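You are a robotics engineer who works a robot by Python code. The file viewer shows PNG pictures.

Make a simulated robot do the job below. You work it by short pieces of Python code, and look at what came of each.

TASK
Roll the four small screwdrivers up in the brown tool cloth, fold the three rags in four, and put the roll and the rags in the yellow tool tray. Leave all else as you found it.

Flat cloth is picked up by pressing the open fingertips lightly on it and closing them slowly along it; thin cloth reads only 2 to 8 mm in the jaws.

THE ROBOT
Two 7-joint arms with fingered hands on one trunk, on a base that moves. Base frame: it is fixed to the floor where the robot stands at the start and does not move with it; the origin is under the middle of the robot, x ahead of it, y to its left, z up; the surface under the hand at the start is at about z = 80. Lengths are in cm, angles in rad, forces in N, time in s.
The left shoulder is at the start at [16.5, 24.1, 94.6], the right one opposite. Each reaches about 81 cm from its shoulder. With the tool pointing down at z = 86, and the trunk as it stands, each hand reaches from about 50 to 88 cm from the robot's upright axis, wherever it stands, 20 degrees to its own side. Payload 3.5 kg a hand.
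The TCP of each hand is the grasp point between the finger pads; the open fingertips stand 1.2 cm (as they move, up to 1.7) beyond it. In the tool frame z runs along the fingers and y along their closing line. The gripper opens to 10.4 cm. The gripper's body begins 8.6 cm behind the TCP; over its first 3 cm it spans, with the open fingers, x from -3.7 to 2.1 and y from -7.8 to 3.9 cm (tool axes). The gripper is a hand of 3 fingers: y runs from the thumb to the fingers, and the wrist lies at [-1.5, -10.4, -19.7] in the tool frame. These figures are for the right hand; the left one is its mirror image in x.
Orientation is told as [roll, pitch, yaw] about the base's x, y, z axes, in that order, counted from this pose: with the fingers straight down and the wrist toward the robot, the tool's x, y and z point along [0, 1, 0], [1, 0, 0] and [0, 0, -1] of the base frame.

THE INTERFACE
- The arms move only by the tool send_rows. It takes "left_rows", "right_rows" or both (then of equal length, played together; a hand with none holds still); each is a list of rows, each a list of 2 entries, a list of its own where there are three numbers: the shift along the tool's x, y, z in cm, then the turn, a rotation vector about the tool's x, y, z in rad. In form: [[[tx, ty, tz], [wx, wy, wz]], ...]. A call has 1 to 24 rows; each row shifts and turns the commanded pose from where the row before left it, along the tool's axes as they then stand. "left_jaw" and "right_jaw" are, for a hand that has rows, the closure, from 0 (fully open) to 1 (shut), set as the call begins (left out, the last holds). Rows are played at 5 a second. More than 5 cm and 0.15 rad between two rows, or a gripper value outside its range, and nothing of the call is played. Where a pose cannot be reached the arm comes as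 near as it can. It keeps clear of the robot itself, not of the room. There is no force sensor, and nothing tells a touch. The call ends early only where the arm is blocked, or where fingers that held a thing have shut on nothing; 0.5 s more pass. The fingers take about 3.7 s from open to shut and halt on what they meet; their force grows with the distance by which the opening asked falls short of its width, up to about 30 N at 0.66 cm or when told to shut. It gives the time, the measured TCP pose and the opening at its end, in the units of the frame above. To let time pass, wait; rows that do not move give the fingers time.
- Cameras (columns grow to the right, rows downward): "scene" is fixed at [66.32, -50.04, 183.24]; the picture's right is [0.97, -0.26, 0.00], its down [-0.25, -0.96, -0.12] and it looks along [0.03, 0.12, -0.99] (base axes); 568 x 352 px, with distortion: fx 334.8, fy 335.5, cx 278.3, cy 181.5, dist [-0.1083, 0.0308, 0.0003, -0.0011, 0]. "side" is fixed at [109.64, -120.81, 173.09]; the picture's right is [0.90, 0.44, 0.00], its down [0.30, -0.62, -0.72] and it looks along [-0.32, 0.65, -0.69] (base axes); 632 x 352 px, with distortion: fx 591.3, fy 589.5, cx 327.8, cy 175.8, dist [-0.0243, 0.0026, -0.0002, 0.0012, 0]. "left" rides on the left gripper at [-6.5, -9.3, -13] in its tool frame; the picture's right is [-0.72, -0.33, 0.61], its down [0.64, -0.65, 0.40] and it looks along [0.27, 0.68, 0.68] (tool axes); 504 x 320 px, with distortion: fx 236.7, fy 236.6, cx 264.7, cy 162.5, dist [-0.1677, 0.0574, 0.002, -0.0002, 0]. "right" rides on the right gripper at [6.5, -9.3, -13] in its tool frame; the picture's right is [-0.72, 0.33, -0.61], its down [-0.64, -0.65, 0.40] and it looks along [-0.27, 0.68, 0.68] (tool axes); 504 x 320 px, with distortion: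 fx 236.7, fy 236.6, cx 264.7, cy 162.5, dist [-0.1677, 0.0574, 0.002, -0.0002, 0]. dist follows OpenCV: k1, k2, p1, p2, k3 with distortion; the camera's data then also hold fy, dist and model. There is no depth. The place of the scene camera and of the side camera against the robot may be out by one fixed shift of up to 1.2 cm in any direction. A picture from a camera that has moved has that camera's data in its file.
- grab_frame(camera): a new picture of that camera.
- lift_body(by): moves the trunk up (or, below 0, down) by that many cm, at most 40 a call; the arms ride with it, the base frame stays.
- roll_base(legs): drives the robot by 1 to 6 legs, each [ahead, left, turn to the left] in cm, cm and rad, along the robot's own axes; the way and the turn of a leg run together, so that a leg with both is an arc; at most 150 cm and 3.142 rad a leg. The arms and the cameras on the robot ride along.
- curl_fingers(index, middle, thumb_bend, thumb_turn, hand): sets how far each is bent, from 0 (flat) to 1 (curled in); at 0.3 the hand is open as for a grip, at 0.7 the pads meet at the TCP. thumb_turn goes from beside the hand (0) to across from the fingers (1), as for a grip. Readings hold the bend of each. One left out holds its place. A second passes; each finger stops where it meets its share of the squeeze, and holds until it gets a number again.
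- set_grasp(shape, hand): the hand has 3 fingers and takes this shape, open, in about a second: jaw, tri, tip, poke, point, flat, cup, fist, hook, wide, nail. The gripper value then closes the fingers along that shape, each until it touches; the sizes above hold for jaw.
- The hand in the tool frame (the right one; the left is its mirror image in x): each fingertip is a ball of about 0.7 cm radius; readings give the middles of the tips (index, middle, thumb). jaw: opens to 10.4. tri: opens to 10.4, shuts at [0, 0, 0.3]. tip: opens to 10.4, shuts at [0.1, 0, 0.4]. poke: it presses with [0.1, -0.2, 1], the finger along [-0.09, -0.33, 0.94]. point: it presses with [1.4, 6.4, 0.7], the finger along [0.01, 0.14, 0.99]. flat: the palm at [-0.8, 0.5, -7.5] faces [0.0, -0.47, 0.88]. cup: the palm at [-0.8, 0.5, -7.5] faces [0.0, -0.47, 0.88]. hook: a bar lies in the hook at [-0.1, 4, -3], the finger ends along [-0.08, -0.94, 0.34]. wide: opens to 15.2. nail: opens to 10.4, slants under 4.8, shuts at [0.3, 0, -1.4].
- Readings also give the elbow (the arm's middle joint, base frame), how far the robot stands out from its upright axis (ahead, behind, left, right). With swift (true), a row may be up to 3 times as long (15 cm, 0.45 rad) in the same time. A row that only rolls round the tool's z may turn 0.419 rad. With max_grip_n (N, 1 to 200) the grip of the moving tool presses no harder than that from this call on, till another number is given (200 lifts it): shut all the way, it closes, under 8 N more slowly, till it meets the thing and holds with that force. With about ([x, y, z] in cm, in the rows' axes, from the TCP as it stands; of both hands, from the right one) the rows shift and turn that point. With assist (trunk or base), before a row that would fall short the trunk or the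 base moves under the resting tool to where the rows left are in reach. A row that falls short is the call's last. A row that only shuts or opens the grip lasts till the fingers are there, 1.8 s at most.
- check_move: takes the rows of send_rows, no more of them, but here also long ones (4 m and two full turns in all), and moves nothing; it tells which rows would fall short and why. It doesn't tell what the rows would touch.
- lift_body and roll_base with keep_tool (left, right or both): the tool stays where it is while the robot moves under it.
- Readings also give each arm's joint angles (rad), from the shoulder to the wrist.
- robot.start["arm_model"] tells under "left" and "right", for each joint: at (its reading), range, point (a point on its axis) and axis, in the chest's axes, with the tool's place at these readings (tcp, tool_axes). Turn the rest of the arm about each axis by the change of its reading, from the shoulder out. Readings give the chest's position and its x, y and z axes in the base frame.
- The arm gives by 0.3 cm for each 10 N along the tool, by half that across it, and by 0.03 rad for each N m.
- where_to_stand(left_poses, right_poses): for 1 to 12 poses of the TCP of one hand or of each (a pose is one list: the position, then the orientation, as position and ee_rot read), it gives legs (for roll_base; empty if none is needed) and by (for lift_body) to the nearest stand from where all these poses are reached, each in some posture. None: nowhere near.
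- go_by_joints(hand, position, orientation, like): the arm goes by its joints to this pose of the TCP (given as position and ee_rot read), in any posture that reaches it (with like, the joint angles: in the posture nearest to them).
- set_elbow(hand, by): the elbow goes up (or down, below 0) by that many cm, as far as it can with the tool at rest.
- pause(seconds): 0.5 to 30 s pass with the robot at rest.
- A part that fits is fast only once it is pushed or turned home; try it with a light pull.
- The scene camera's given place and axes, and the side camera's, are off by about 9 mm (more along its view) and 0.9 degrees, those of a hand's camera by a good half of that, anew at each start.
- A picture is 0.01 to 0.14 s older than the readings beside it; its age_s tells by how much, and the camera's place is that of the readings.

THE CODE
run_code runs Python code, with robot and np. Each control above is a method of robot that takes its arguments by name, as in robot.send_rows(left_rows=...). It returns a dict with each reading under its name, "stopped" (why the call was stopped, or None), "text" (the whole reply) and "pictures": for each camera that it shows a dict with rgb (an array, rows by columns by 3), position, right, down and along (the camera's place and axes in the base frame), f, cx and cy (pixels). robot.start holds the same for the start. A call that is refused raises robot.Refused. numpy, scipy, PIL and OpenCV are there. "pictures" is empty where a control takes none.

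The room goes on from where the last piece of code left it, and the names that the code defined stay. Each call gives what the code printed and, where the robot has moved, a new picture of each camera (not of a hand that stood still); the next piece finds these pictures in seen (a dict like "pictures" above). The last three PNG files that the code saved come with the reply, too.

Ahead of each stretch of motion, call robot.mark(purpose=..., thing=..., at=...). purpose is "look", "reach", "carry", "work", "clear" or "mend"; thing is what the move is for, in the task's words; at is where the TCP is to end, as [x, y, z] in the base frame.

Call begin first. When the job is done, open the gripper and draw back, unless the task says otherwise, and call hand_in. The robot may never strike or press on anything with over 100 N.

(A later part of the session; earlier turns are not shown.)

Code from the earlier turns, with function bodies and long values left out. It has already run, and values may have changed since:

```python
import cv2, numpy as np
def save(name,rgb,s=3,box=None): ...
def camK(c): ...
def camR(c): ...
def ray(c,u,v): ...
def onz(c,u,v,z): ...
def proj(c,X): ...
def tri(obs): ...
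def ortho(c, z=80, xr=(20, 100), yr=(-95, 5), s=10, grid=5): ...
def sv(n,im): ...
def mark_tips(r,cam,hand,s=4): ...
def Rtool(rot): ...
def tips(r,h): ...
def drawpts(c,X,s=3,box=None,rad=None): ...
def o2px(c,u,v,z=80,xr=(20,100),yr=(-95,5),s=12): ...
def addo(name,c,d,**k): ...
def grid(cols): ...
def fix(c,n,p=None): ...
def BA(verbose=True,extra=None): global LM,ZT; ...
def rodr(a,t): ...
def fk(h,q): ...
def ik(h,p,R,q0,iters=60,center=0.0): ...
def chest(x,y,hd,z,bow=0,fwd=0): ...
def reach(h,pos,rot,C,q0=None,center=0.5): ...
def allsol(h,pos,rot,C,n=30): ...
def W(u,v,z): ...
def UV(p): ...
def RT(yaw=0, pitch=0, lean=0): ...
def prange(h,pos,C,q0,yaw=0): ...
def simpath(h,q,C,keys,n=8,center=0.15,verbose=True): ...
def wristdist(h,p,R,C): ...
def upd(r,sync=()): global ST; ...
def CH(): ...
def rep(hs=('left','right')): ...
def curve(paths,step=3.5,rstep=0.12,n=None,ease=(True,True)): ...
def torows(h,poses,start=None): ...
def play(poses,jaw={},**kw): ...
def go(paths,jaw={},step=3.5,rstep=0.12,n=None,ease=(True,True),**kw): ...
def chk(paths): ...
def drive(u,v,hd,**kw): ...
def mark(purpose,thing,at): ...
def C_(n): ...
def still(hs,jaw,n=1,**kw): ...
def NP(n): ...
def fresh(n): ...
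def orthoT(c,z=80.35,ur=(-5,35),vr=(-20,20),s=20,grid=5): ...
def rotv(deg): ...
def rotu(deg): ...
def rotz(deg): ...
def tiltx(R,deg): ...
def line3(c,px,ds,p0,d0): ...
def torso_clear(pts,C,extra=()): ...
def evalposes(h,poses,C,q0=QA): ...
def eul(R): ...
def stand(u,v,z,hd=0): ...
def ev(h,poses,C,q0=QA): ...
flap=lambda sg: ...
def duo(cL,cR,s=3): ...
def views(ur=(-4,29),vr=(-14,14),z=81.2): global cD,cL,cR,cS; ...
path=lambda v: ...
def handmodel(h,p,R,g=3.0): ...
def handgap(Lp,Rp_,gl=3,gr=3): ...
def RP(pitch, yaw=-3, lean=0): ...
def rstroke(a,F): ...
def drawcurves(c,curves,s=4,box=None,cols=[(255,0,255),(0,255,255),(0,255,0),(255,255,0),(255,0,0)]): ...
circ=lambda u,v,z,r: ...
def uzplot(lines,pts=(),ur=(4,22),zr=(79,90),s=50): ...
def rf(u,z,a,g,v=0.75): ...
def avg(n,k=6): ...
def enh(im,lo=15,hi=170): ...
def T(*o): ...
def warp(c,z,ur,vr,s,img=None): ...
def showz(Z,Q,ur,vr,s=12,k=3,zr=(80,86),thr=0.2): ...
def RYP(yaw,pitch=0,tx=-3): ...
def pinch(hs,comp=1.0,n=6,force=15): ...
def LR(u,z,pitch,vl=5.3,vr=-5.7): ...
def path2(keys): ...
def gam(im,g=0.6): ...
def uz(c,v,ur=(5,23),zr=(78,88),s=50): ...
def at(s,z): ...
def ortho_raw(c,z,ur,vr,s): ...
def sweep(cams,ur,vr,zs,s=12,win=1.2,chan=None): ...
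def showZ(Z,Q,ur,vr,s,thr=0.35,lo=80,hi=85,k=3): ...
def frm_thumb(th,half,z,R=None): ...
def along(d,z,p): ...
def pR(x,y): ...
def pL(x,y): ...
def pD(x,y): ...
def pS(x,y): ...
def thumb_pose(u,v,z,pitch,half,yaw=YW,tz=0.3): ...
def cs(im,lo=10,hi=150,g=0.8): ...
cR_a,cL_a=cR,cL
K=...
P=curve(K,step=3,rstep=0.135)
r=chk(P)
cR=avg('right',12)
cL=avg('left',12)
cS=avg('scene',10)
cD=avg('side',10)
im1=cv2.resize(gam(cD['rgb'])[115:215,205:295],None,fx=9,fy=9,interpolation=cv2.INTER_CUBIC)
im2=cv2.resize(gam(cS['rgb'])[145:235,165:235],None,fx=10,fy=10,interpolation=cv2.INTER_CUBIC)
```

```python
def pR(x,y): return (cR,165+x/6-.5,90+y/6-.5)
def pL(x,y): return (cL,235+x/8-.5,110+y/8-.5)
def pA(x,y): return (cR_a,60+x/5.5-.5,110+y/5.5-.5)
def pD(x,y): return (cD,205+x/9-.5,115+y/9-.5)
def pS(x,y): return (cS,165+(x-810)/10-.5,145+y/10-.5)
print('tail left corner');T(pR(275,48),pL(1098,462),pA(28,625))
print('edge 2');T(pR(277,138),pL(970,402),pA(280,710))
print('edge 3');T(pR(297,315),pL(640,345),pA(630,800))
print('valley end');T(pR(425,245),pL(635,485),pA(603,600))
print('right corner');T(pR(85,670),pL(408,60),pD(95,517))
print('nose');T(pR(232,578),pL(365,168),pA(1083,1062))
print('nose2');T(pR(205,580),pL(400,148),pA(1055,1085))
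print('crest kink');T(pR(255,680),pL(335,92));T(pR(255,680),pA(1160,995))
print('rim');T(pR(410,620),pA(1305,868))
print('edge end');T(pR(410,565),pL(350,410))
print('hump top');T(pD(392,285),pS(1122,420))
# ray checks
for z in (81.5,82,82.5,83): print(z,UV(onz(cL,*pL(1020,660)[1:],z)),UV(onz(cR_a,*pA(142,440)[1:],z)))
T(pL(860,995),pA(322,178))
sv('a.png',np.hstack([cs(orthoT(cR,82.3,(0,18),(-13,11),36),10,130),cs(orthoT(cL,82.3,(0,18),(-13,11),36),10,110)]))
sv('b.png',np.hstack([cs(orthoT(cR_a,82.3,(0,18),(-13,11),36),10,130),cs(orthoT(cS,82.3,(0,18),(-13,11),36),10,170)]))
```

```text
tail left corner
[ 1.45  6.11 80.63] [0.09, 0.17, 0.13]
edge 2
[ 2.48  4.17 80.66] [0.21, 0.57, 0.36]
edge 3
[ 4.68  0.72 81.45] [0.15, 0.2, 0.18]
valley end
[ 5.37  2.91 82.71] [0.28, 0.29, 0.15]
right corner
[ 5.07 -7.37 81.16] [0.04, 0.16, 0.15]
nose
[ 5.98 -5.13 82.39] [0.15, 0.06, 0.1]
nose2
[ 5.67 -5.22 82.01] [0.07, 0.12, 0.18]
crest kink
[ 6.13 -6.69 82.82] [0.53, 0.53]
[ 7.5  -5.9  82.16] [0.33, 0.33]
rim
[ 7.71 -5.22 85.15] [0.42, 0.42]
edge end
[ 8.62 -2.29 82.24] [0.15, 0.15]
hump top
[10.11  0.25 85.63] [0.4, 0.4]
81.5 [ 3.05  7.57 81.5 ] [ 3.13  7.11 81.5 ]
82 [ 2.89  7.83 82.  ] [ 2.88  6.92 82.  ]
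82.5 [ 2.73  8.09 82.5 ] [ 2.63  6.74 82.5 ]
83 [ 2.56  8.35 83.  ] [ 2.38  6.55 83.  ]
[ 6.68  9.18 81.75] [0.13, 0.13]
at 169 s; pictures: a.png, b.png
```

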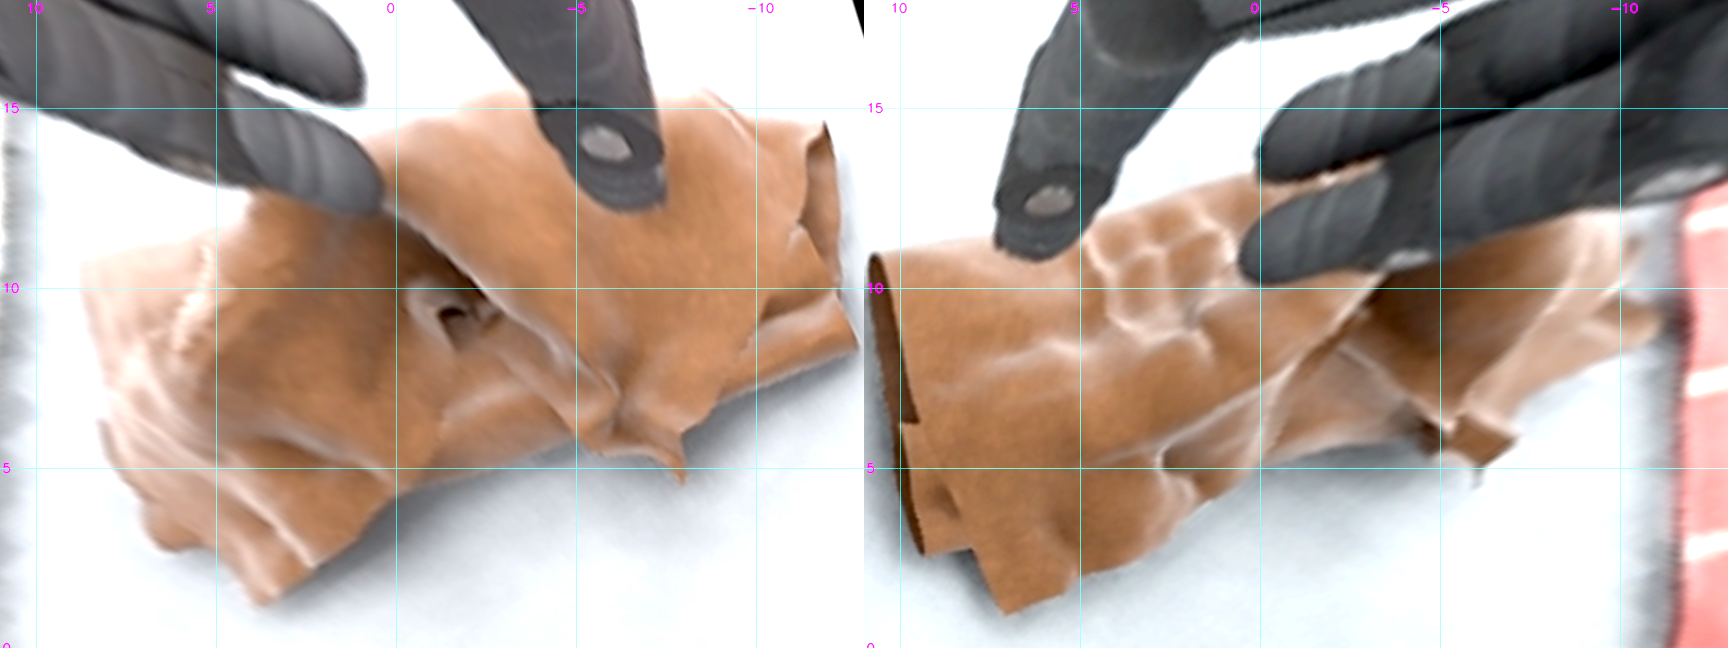

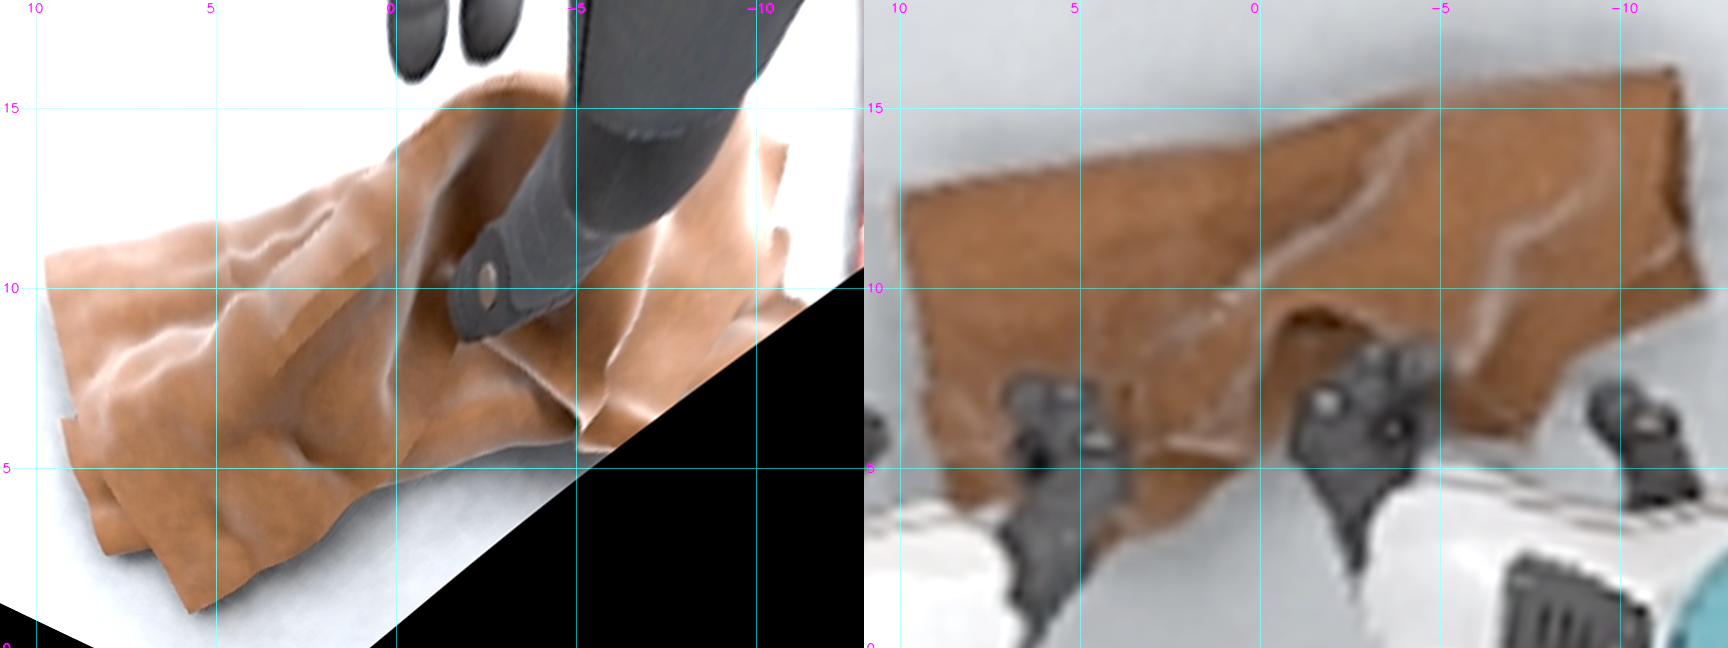

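```python
K={'right':[(W(7.4,-5.7,85.6),RYP(86,-15)),(W(7.15,-5.45,82.65),RYP(86,-15))],
   'left':[(W(6.3,9.5,88),RYP(-85,-17,-1.3)),(W(5.5,11,87.5),RYP(-80,-20,-1.3))]}
P=curve(K,step=1.6);print(len(P['left']),[handgap(a,b,4.5,4.9)[0] for a,b in zip(P['left'],P['right'])])
r=chk(P)
if 'every row' in r['text']:
    mark('mend','brown tool cloth',W(7.15,-5.45,82.65))
    play(P);rep(('right',))
    c0=fresh('right');c1=fresh('left')
    pinch(['right'],0,7,12)
    rep(('right',));views((0,30),(-20,20),82)
    sv('c.png',np.hstack([cv2.resize(cs(c1['rgb'][60:260,180:400],10,110),None,fx=4,fy=4),cv2.resize(cs(c0['rgb'][110:310,140:360],10,130),None,fx=4,fy=4)]))
```

```text
7 [2.3, 2.3, 2.7, 3.1, 3.7, 4.2, 4.5]
every row is in reach
left fingertips at the last pose, as now bent (base frame): [[42.5, -27.2, 87.0], [44.1, -27.1, 87.6], [42.8, -22.7, 87.0]]
right fingertips at the last pose, as now bent (base frame): [[42.8, -39.1, 82.3], [44.4, -39.3, 82.7], [42.6, -44.0, 82.2]]
t 170.6 stopped: None base [5.05, -21.8, -0.213] chest [9.43, -22.82, 120.93]
  right uvz [ 7.17 -5.41 82.73] err [0.02 0.04 0.08] rot err 0.001 w 3.45 elbow [16.6, -70.7, 105.3] q [ 0.85  0.87 -1.19  1.96  1.29 -0.79 -0.85]
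     tips [[6.8, -2.99, 82.39], [8.41, -3.09, 82.82], [7.15, -8.03, 82.27]] tool [[0.61, 2.37, 0.36], [-1.06, 2.39, 0.36], [-0.04, -2.64, 0.3]] bend [0.57, 0.57, 0.57, 1.0]
t 174.3 stopped: None base [5.05, -21.8, -0.213] chest [9.44, -22.83, 120.93]
  right uvz [ 7.18 -5.43 82.71] err [0.03 0.02 0.06] rot err 0.001 w 0.0 elbow [16.7, -70.7, 105.3] q [ 0.85  0.87 -1.19  1.96  1.29 -0.79 -0.85]
     tips [[7.05, -4.91, 82.17], [8.3, -5.66, 82.75], [7.35, -5.73, 82.39]] tool [[0.3, 0.48, 0.51], [-1.1, -0.16, 0.24], [-0.1, -0.31, 0.34]] bend [0.68, 0.72, 0.7, 1.0]
at 174 s; pictures: scene, right, left, side, a.png, b.png, c.png
```

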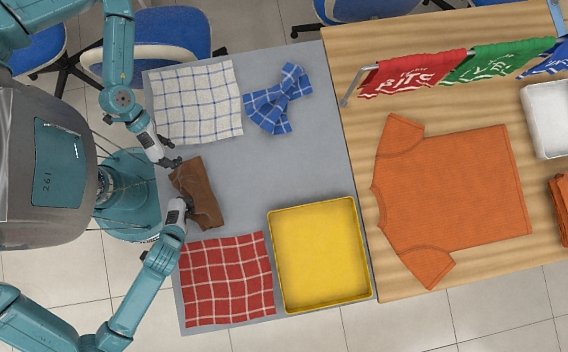

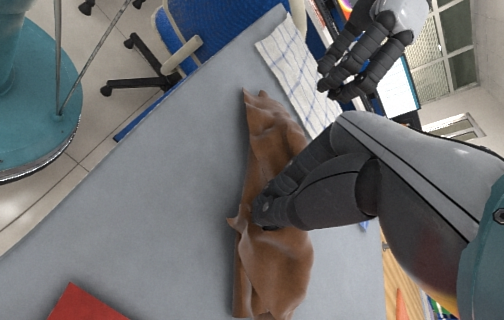

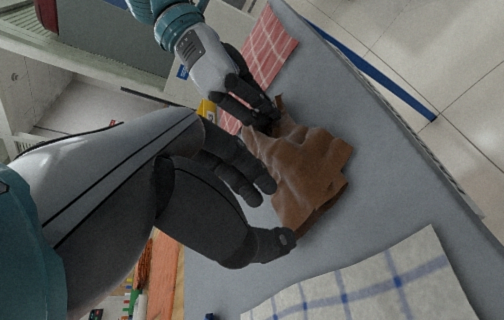

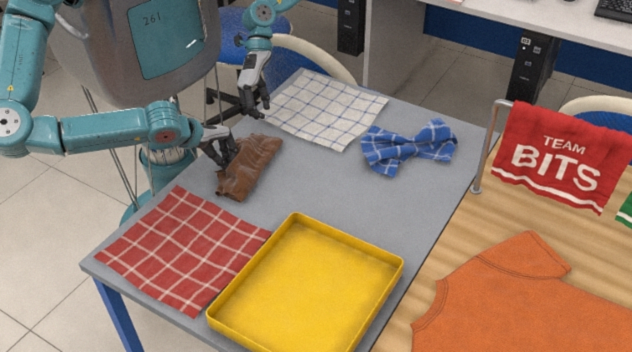

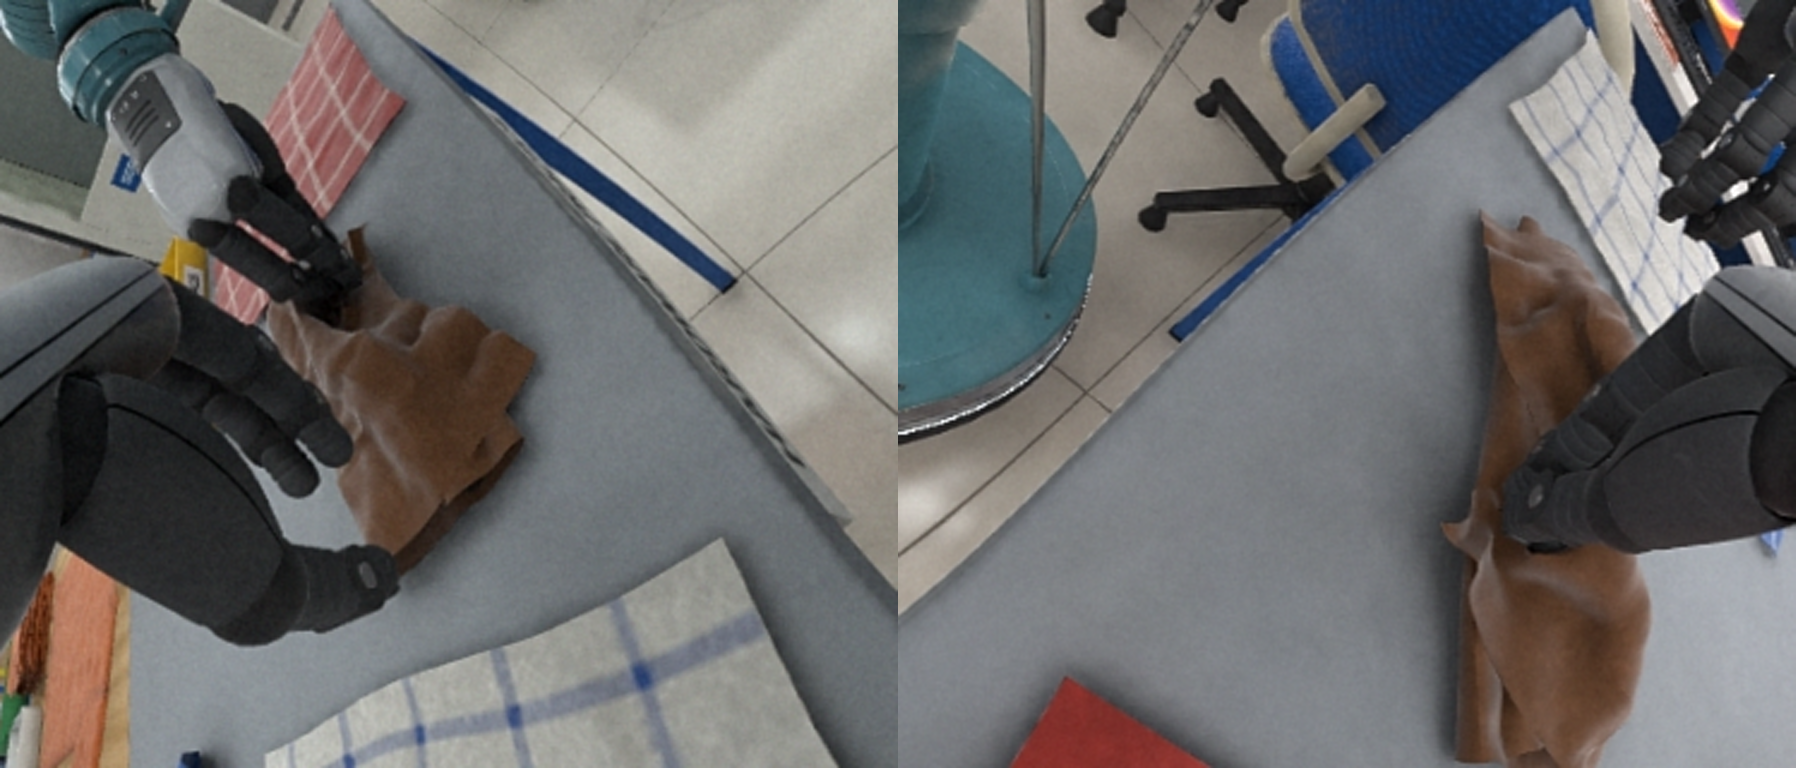

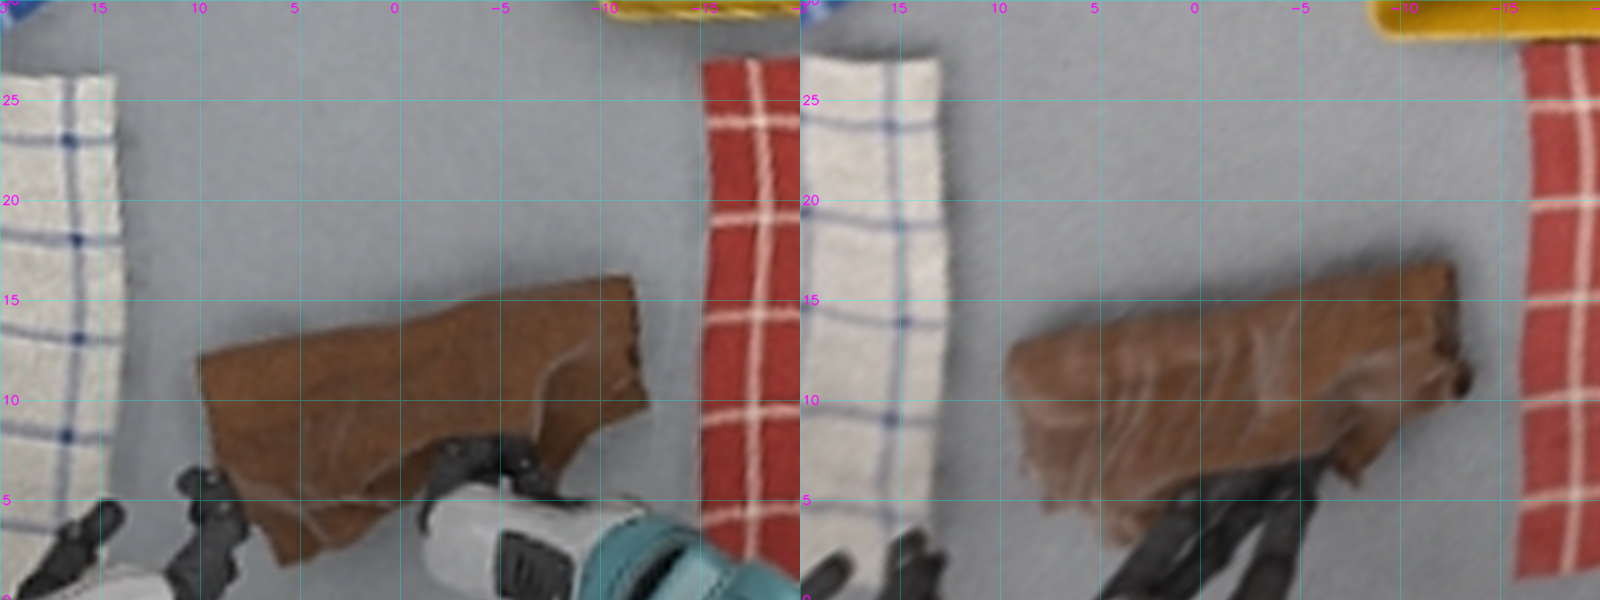

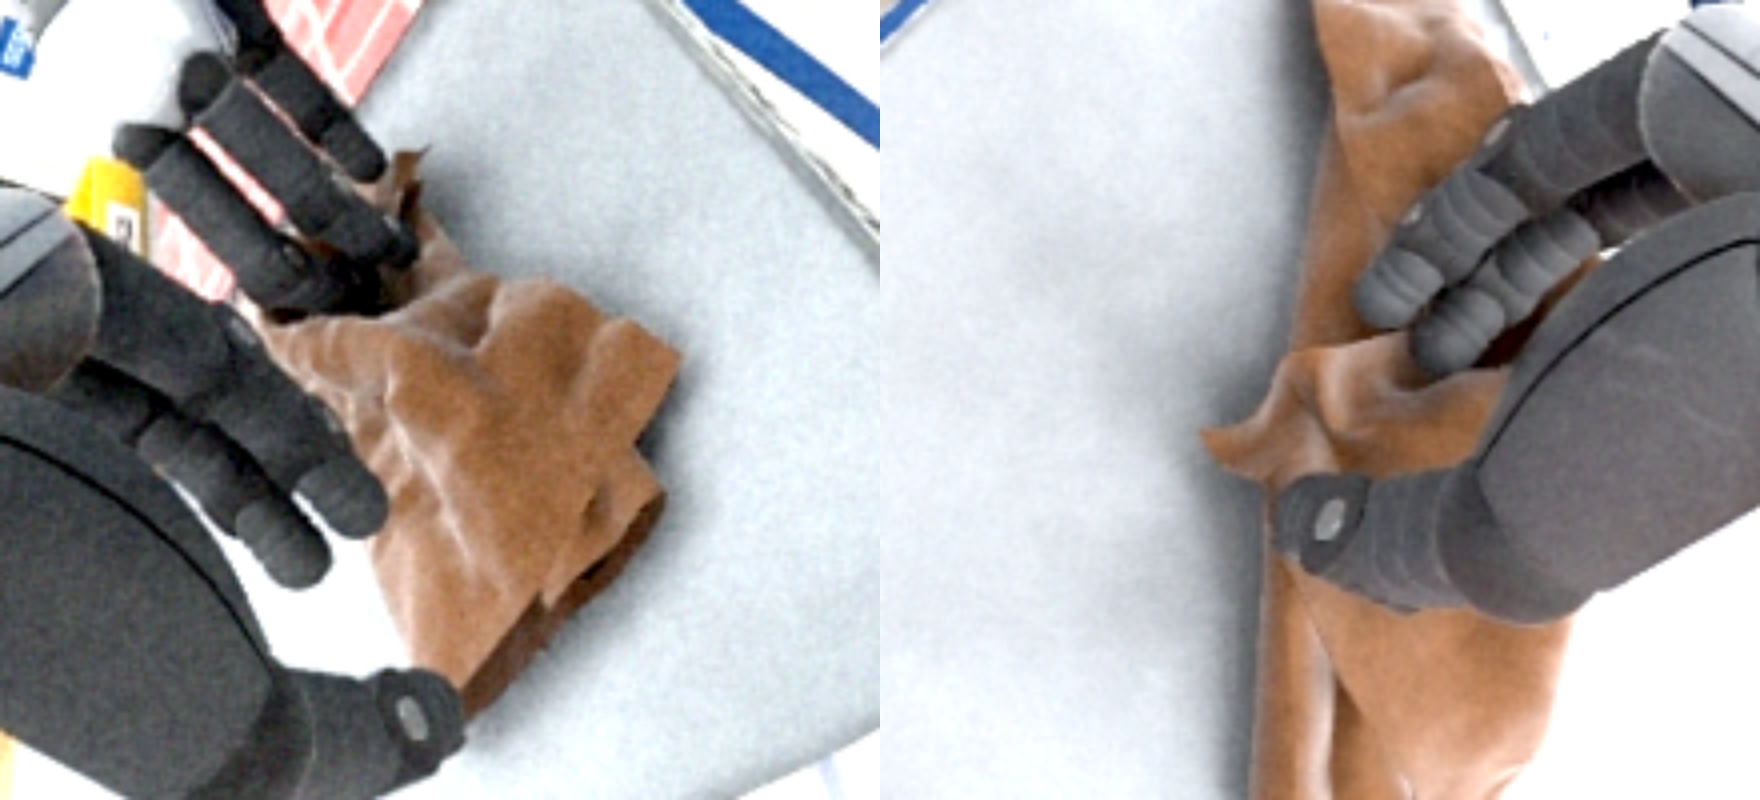

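```python
cR=avg('right',12);cL=avg('left',12)
save('a.png',cs(cR['rgb'],5,120,0.7),10,(210,160,330,280))
save('b.png',cs(cL['rgb'],5,100,0.7),12,(230,75,330,165))
```

```text
at 174 s; pictures: a.png, b.png
```

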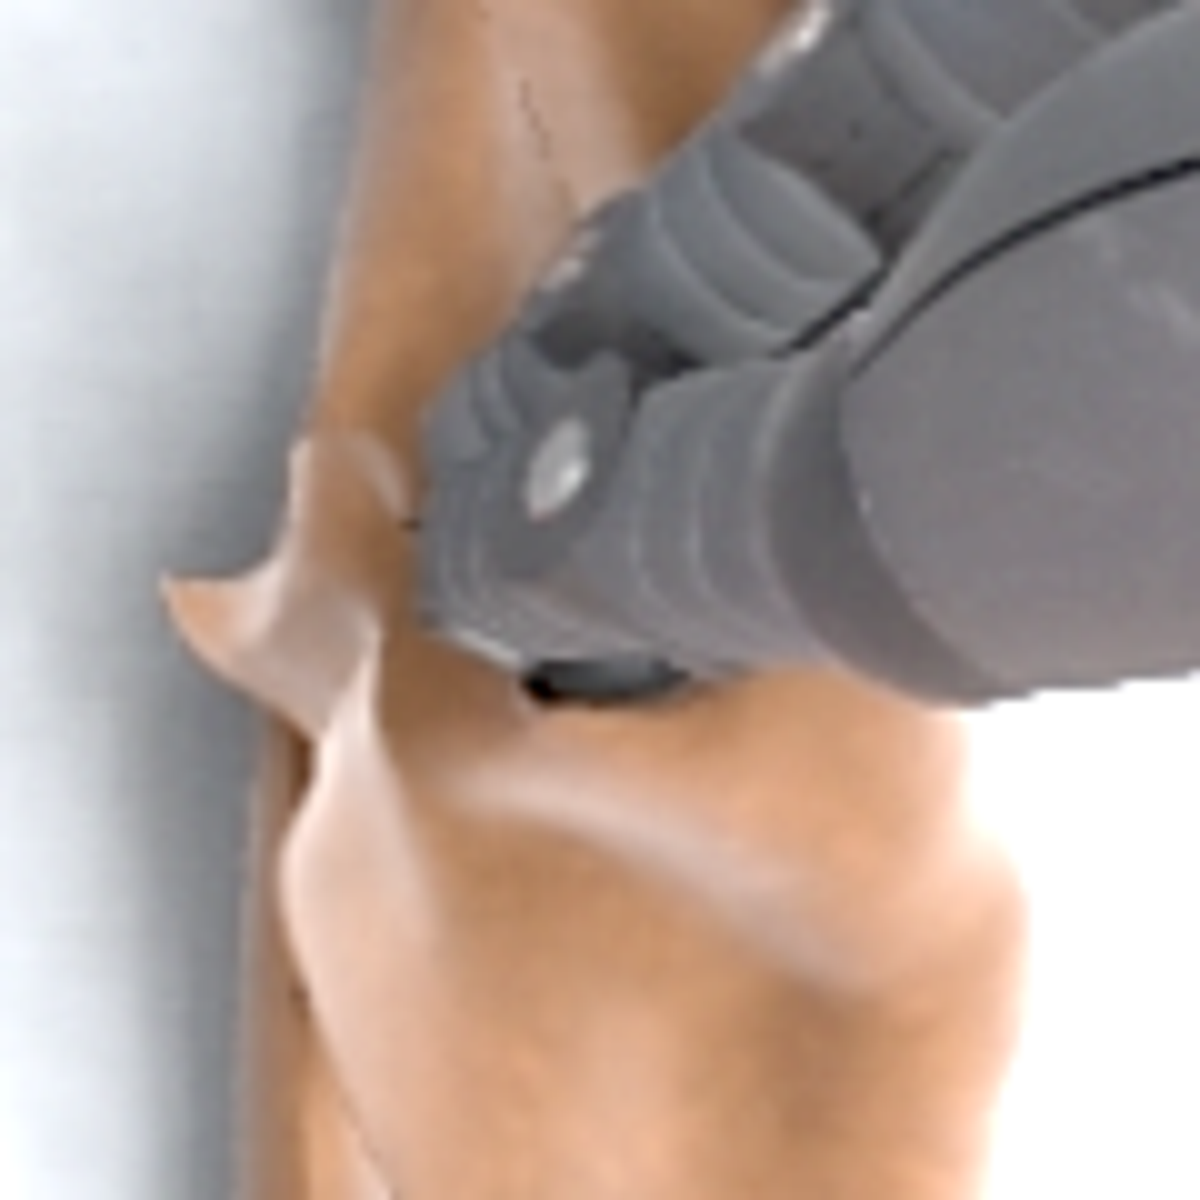

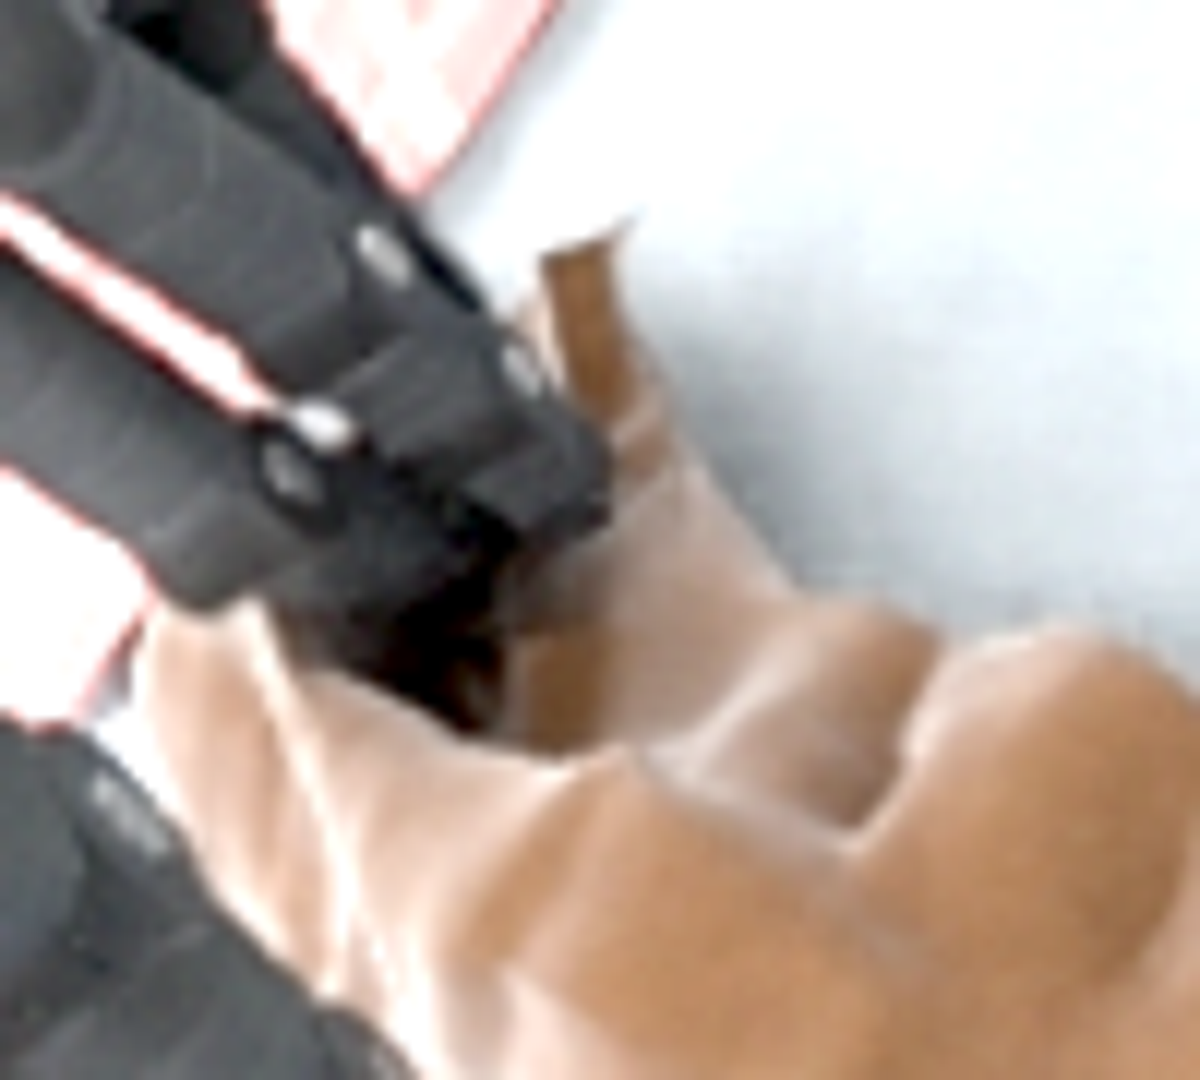

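```python
Rr=RYP(88,-15)
P=curve({'right':[(W(6.5,-6.0,82.5),Rr),(W(6.3,-6.3,81.33),Rr),(W(5.6,-6.5,81.28),Rr),(W(2.9,-7.2,81.28),Rr)]},step=0.8)
print(len(P['right']));r=chk(P)
if 'every row' in r['text']:
    mark('mend','brown tool cloth',P['right'][-1][0])
    play(P);rep(('right',));views((-3,27),(-20,20),81)
```

```text
10
every row is in reach
right fingertips at the last pose, as now bent (base frame): [[38.4, -42.3, 80.8], [39.6, -43.3, 81.3], [38.7, -43.2, 80.9]]
t 176.8 stopped: None base [5.05, -21.8, -0.213] chest [9.42, -22.83, 120.9]
  right uvz [ 2.89 -7.15 81.42] err [-0.01  0.05  0.14] rot err 0.005 w 0.0 elbow [13.6, -72.5, 106.4] q [ 0.79  0.99 -1.24  2.06  1.28 -0.71 -0.89]
     tips [[2.53, -6.62, 80.83], [4.13, -7.41, 81.43], [2.98, -7.27, 81.11]] tool [[0.52, 0.48, 0.5], [-1.21, -0.23, 0.3], [-0.01, -0.14, 0.31]] bend [0.69, 0.72, 0.7, 1.0]
at 177 s; pictures: scene, right, side, a.png, b.png
```

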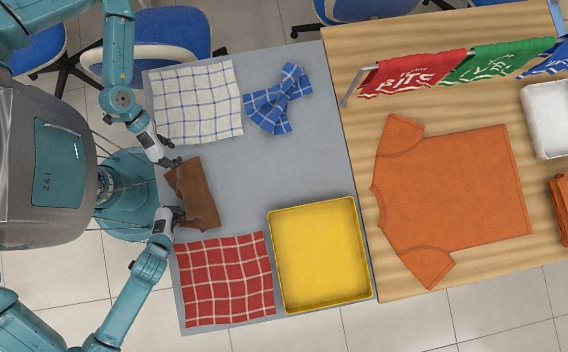

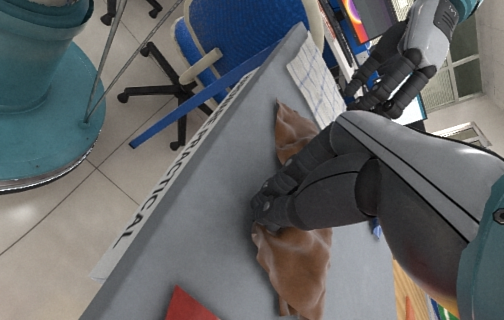

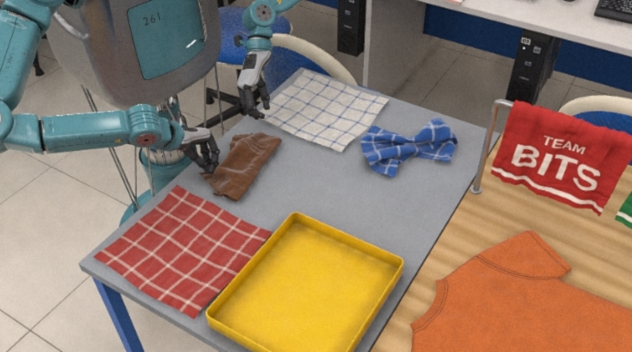

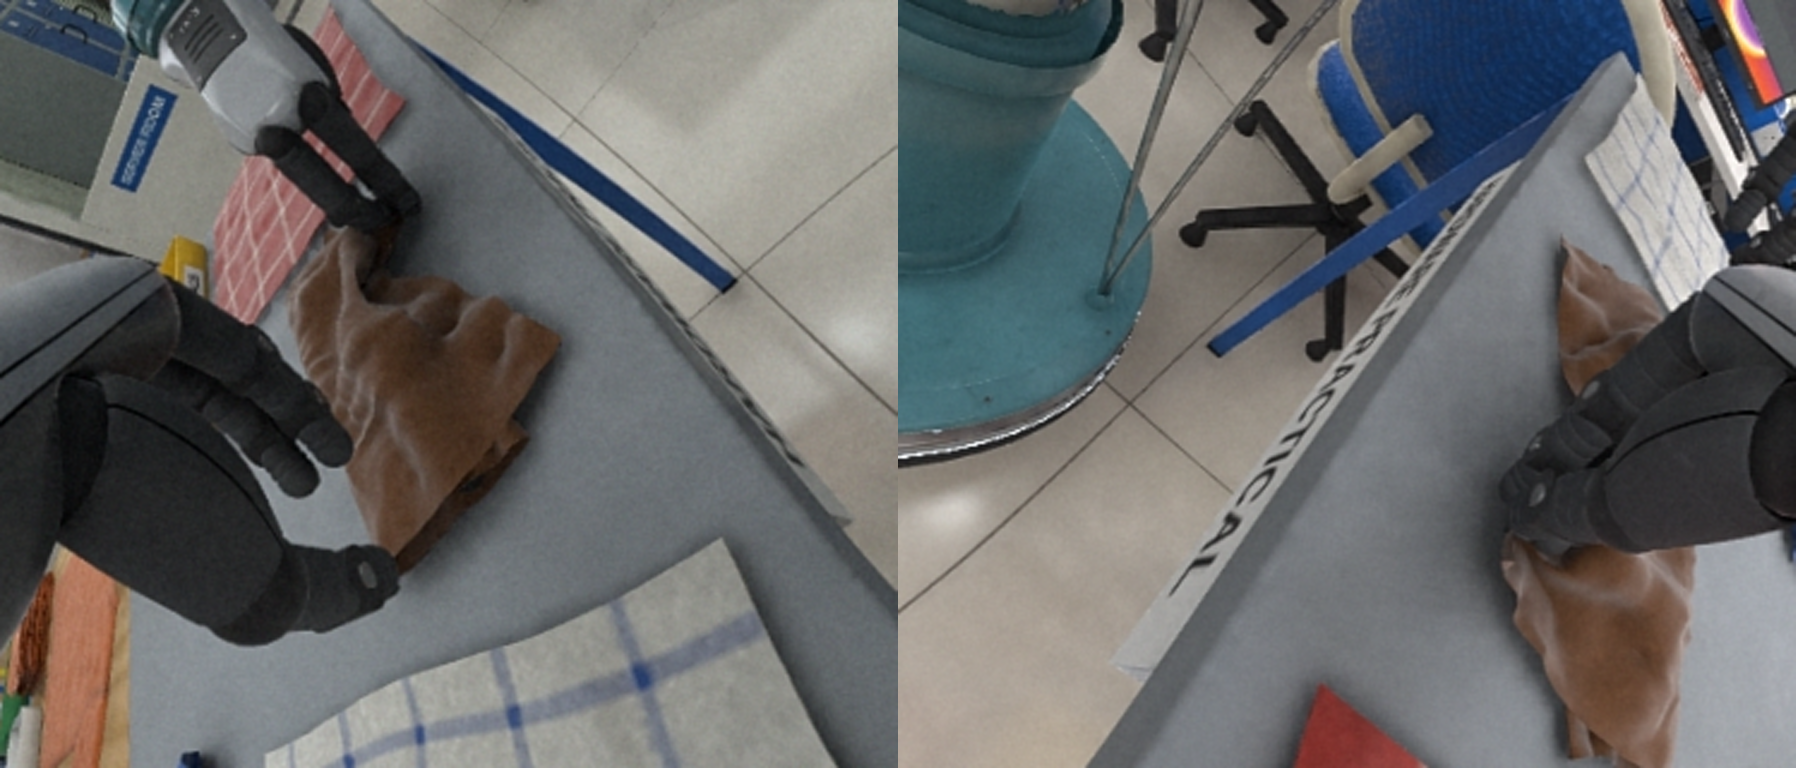

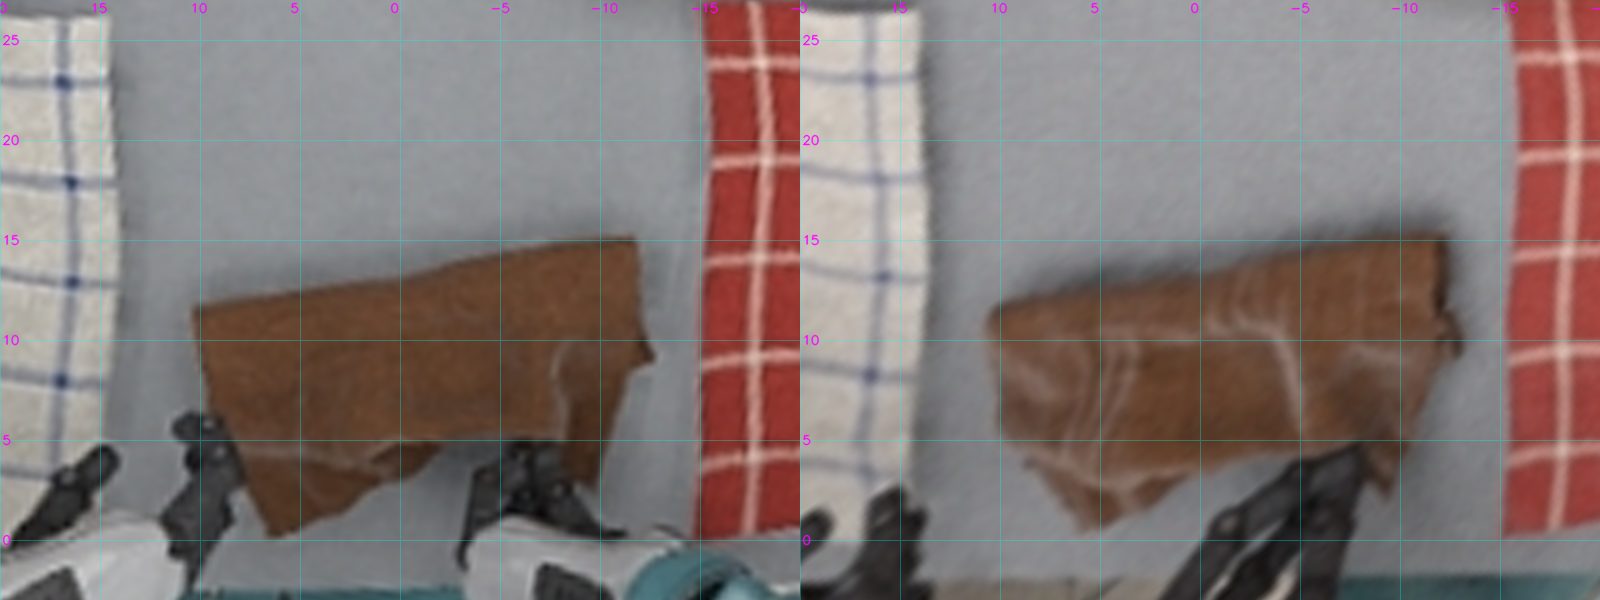

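```python
cR=avg('right',12);cL=avg('left',12);cS=avg('scene',10);cD=avg('side',10)
save('a.png',cs(cR['rgb'],5,130,0.7),5.5,(225,85,355,320))
save('b.png',cs(cL['rgb'],5,100,0.7),8,(235,70,380,250))
im1=cv2.resize(gam(cD['rgb'])[115:215,195:285],None,fx=9,fy=9,interpolation=cv2.INTER_CUBIC)
im2=cv2.resize(gam(cS['rgb'])[148:238,158:228],None,fx=10,fy=10,interpolation=cv2.INTER_CUBIC)
sv('c.png',np.hstack([im1,im2]))
```

```text
at 177 s; pictures: a.png, b.png, c.png
```

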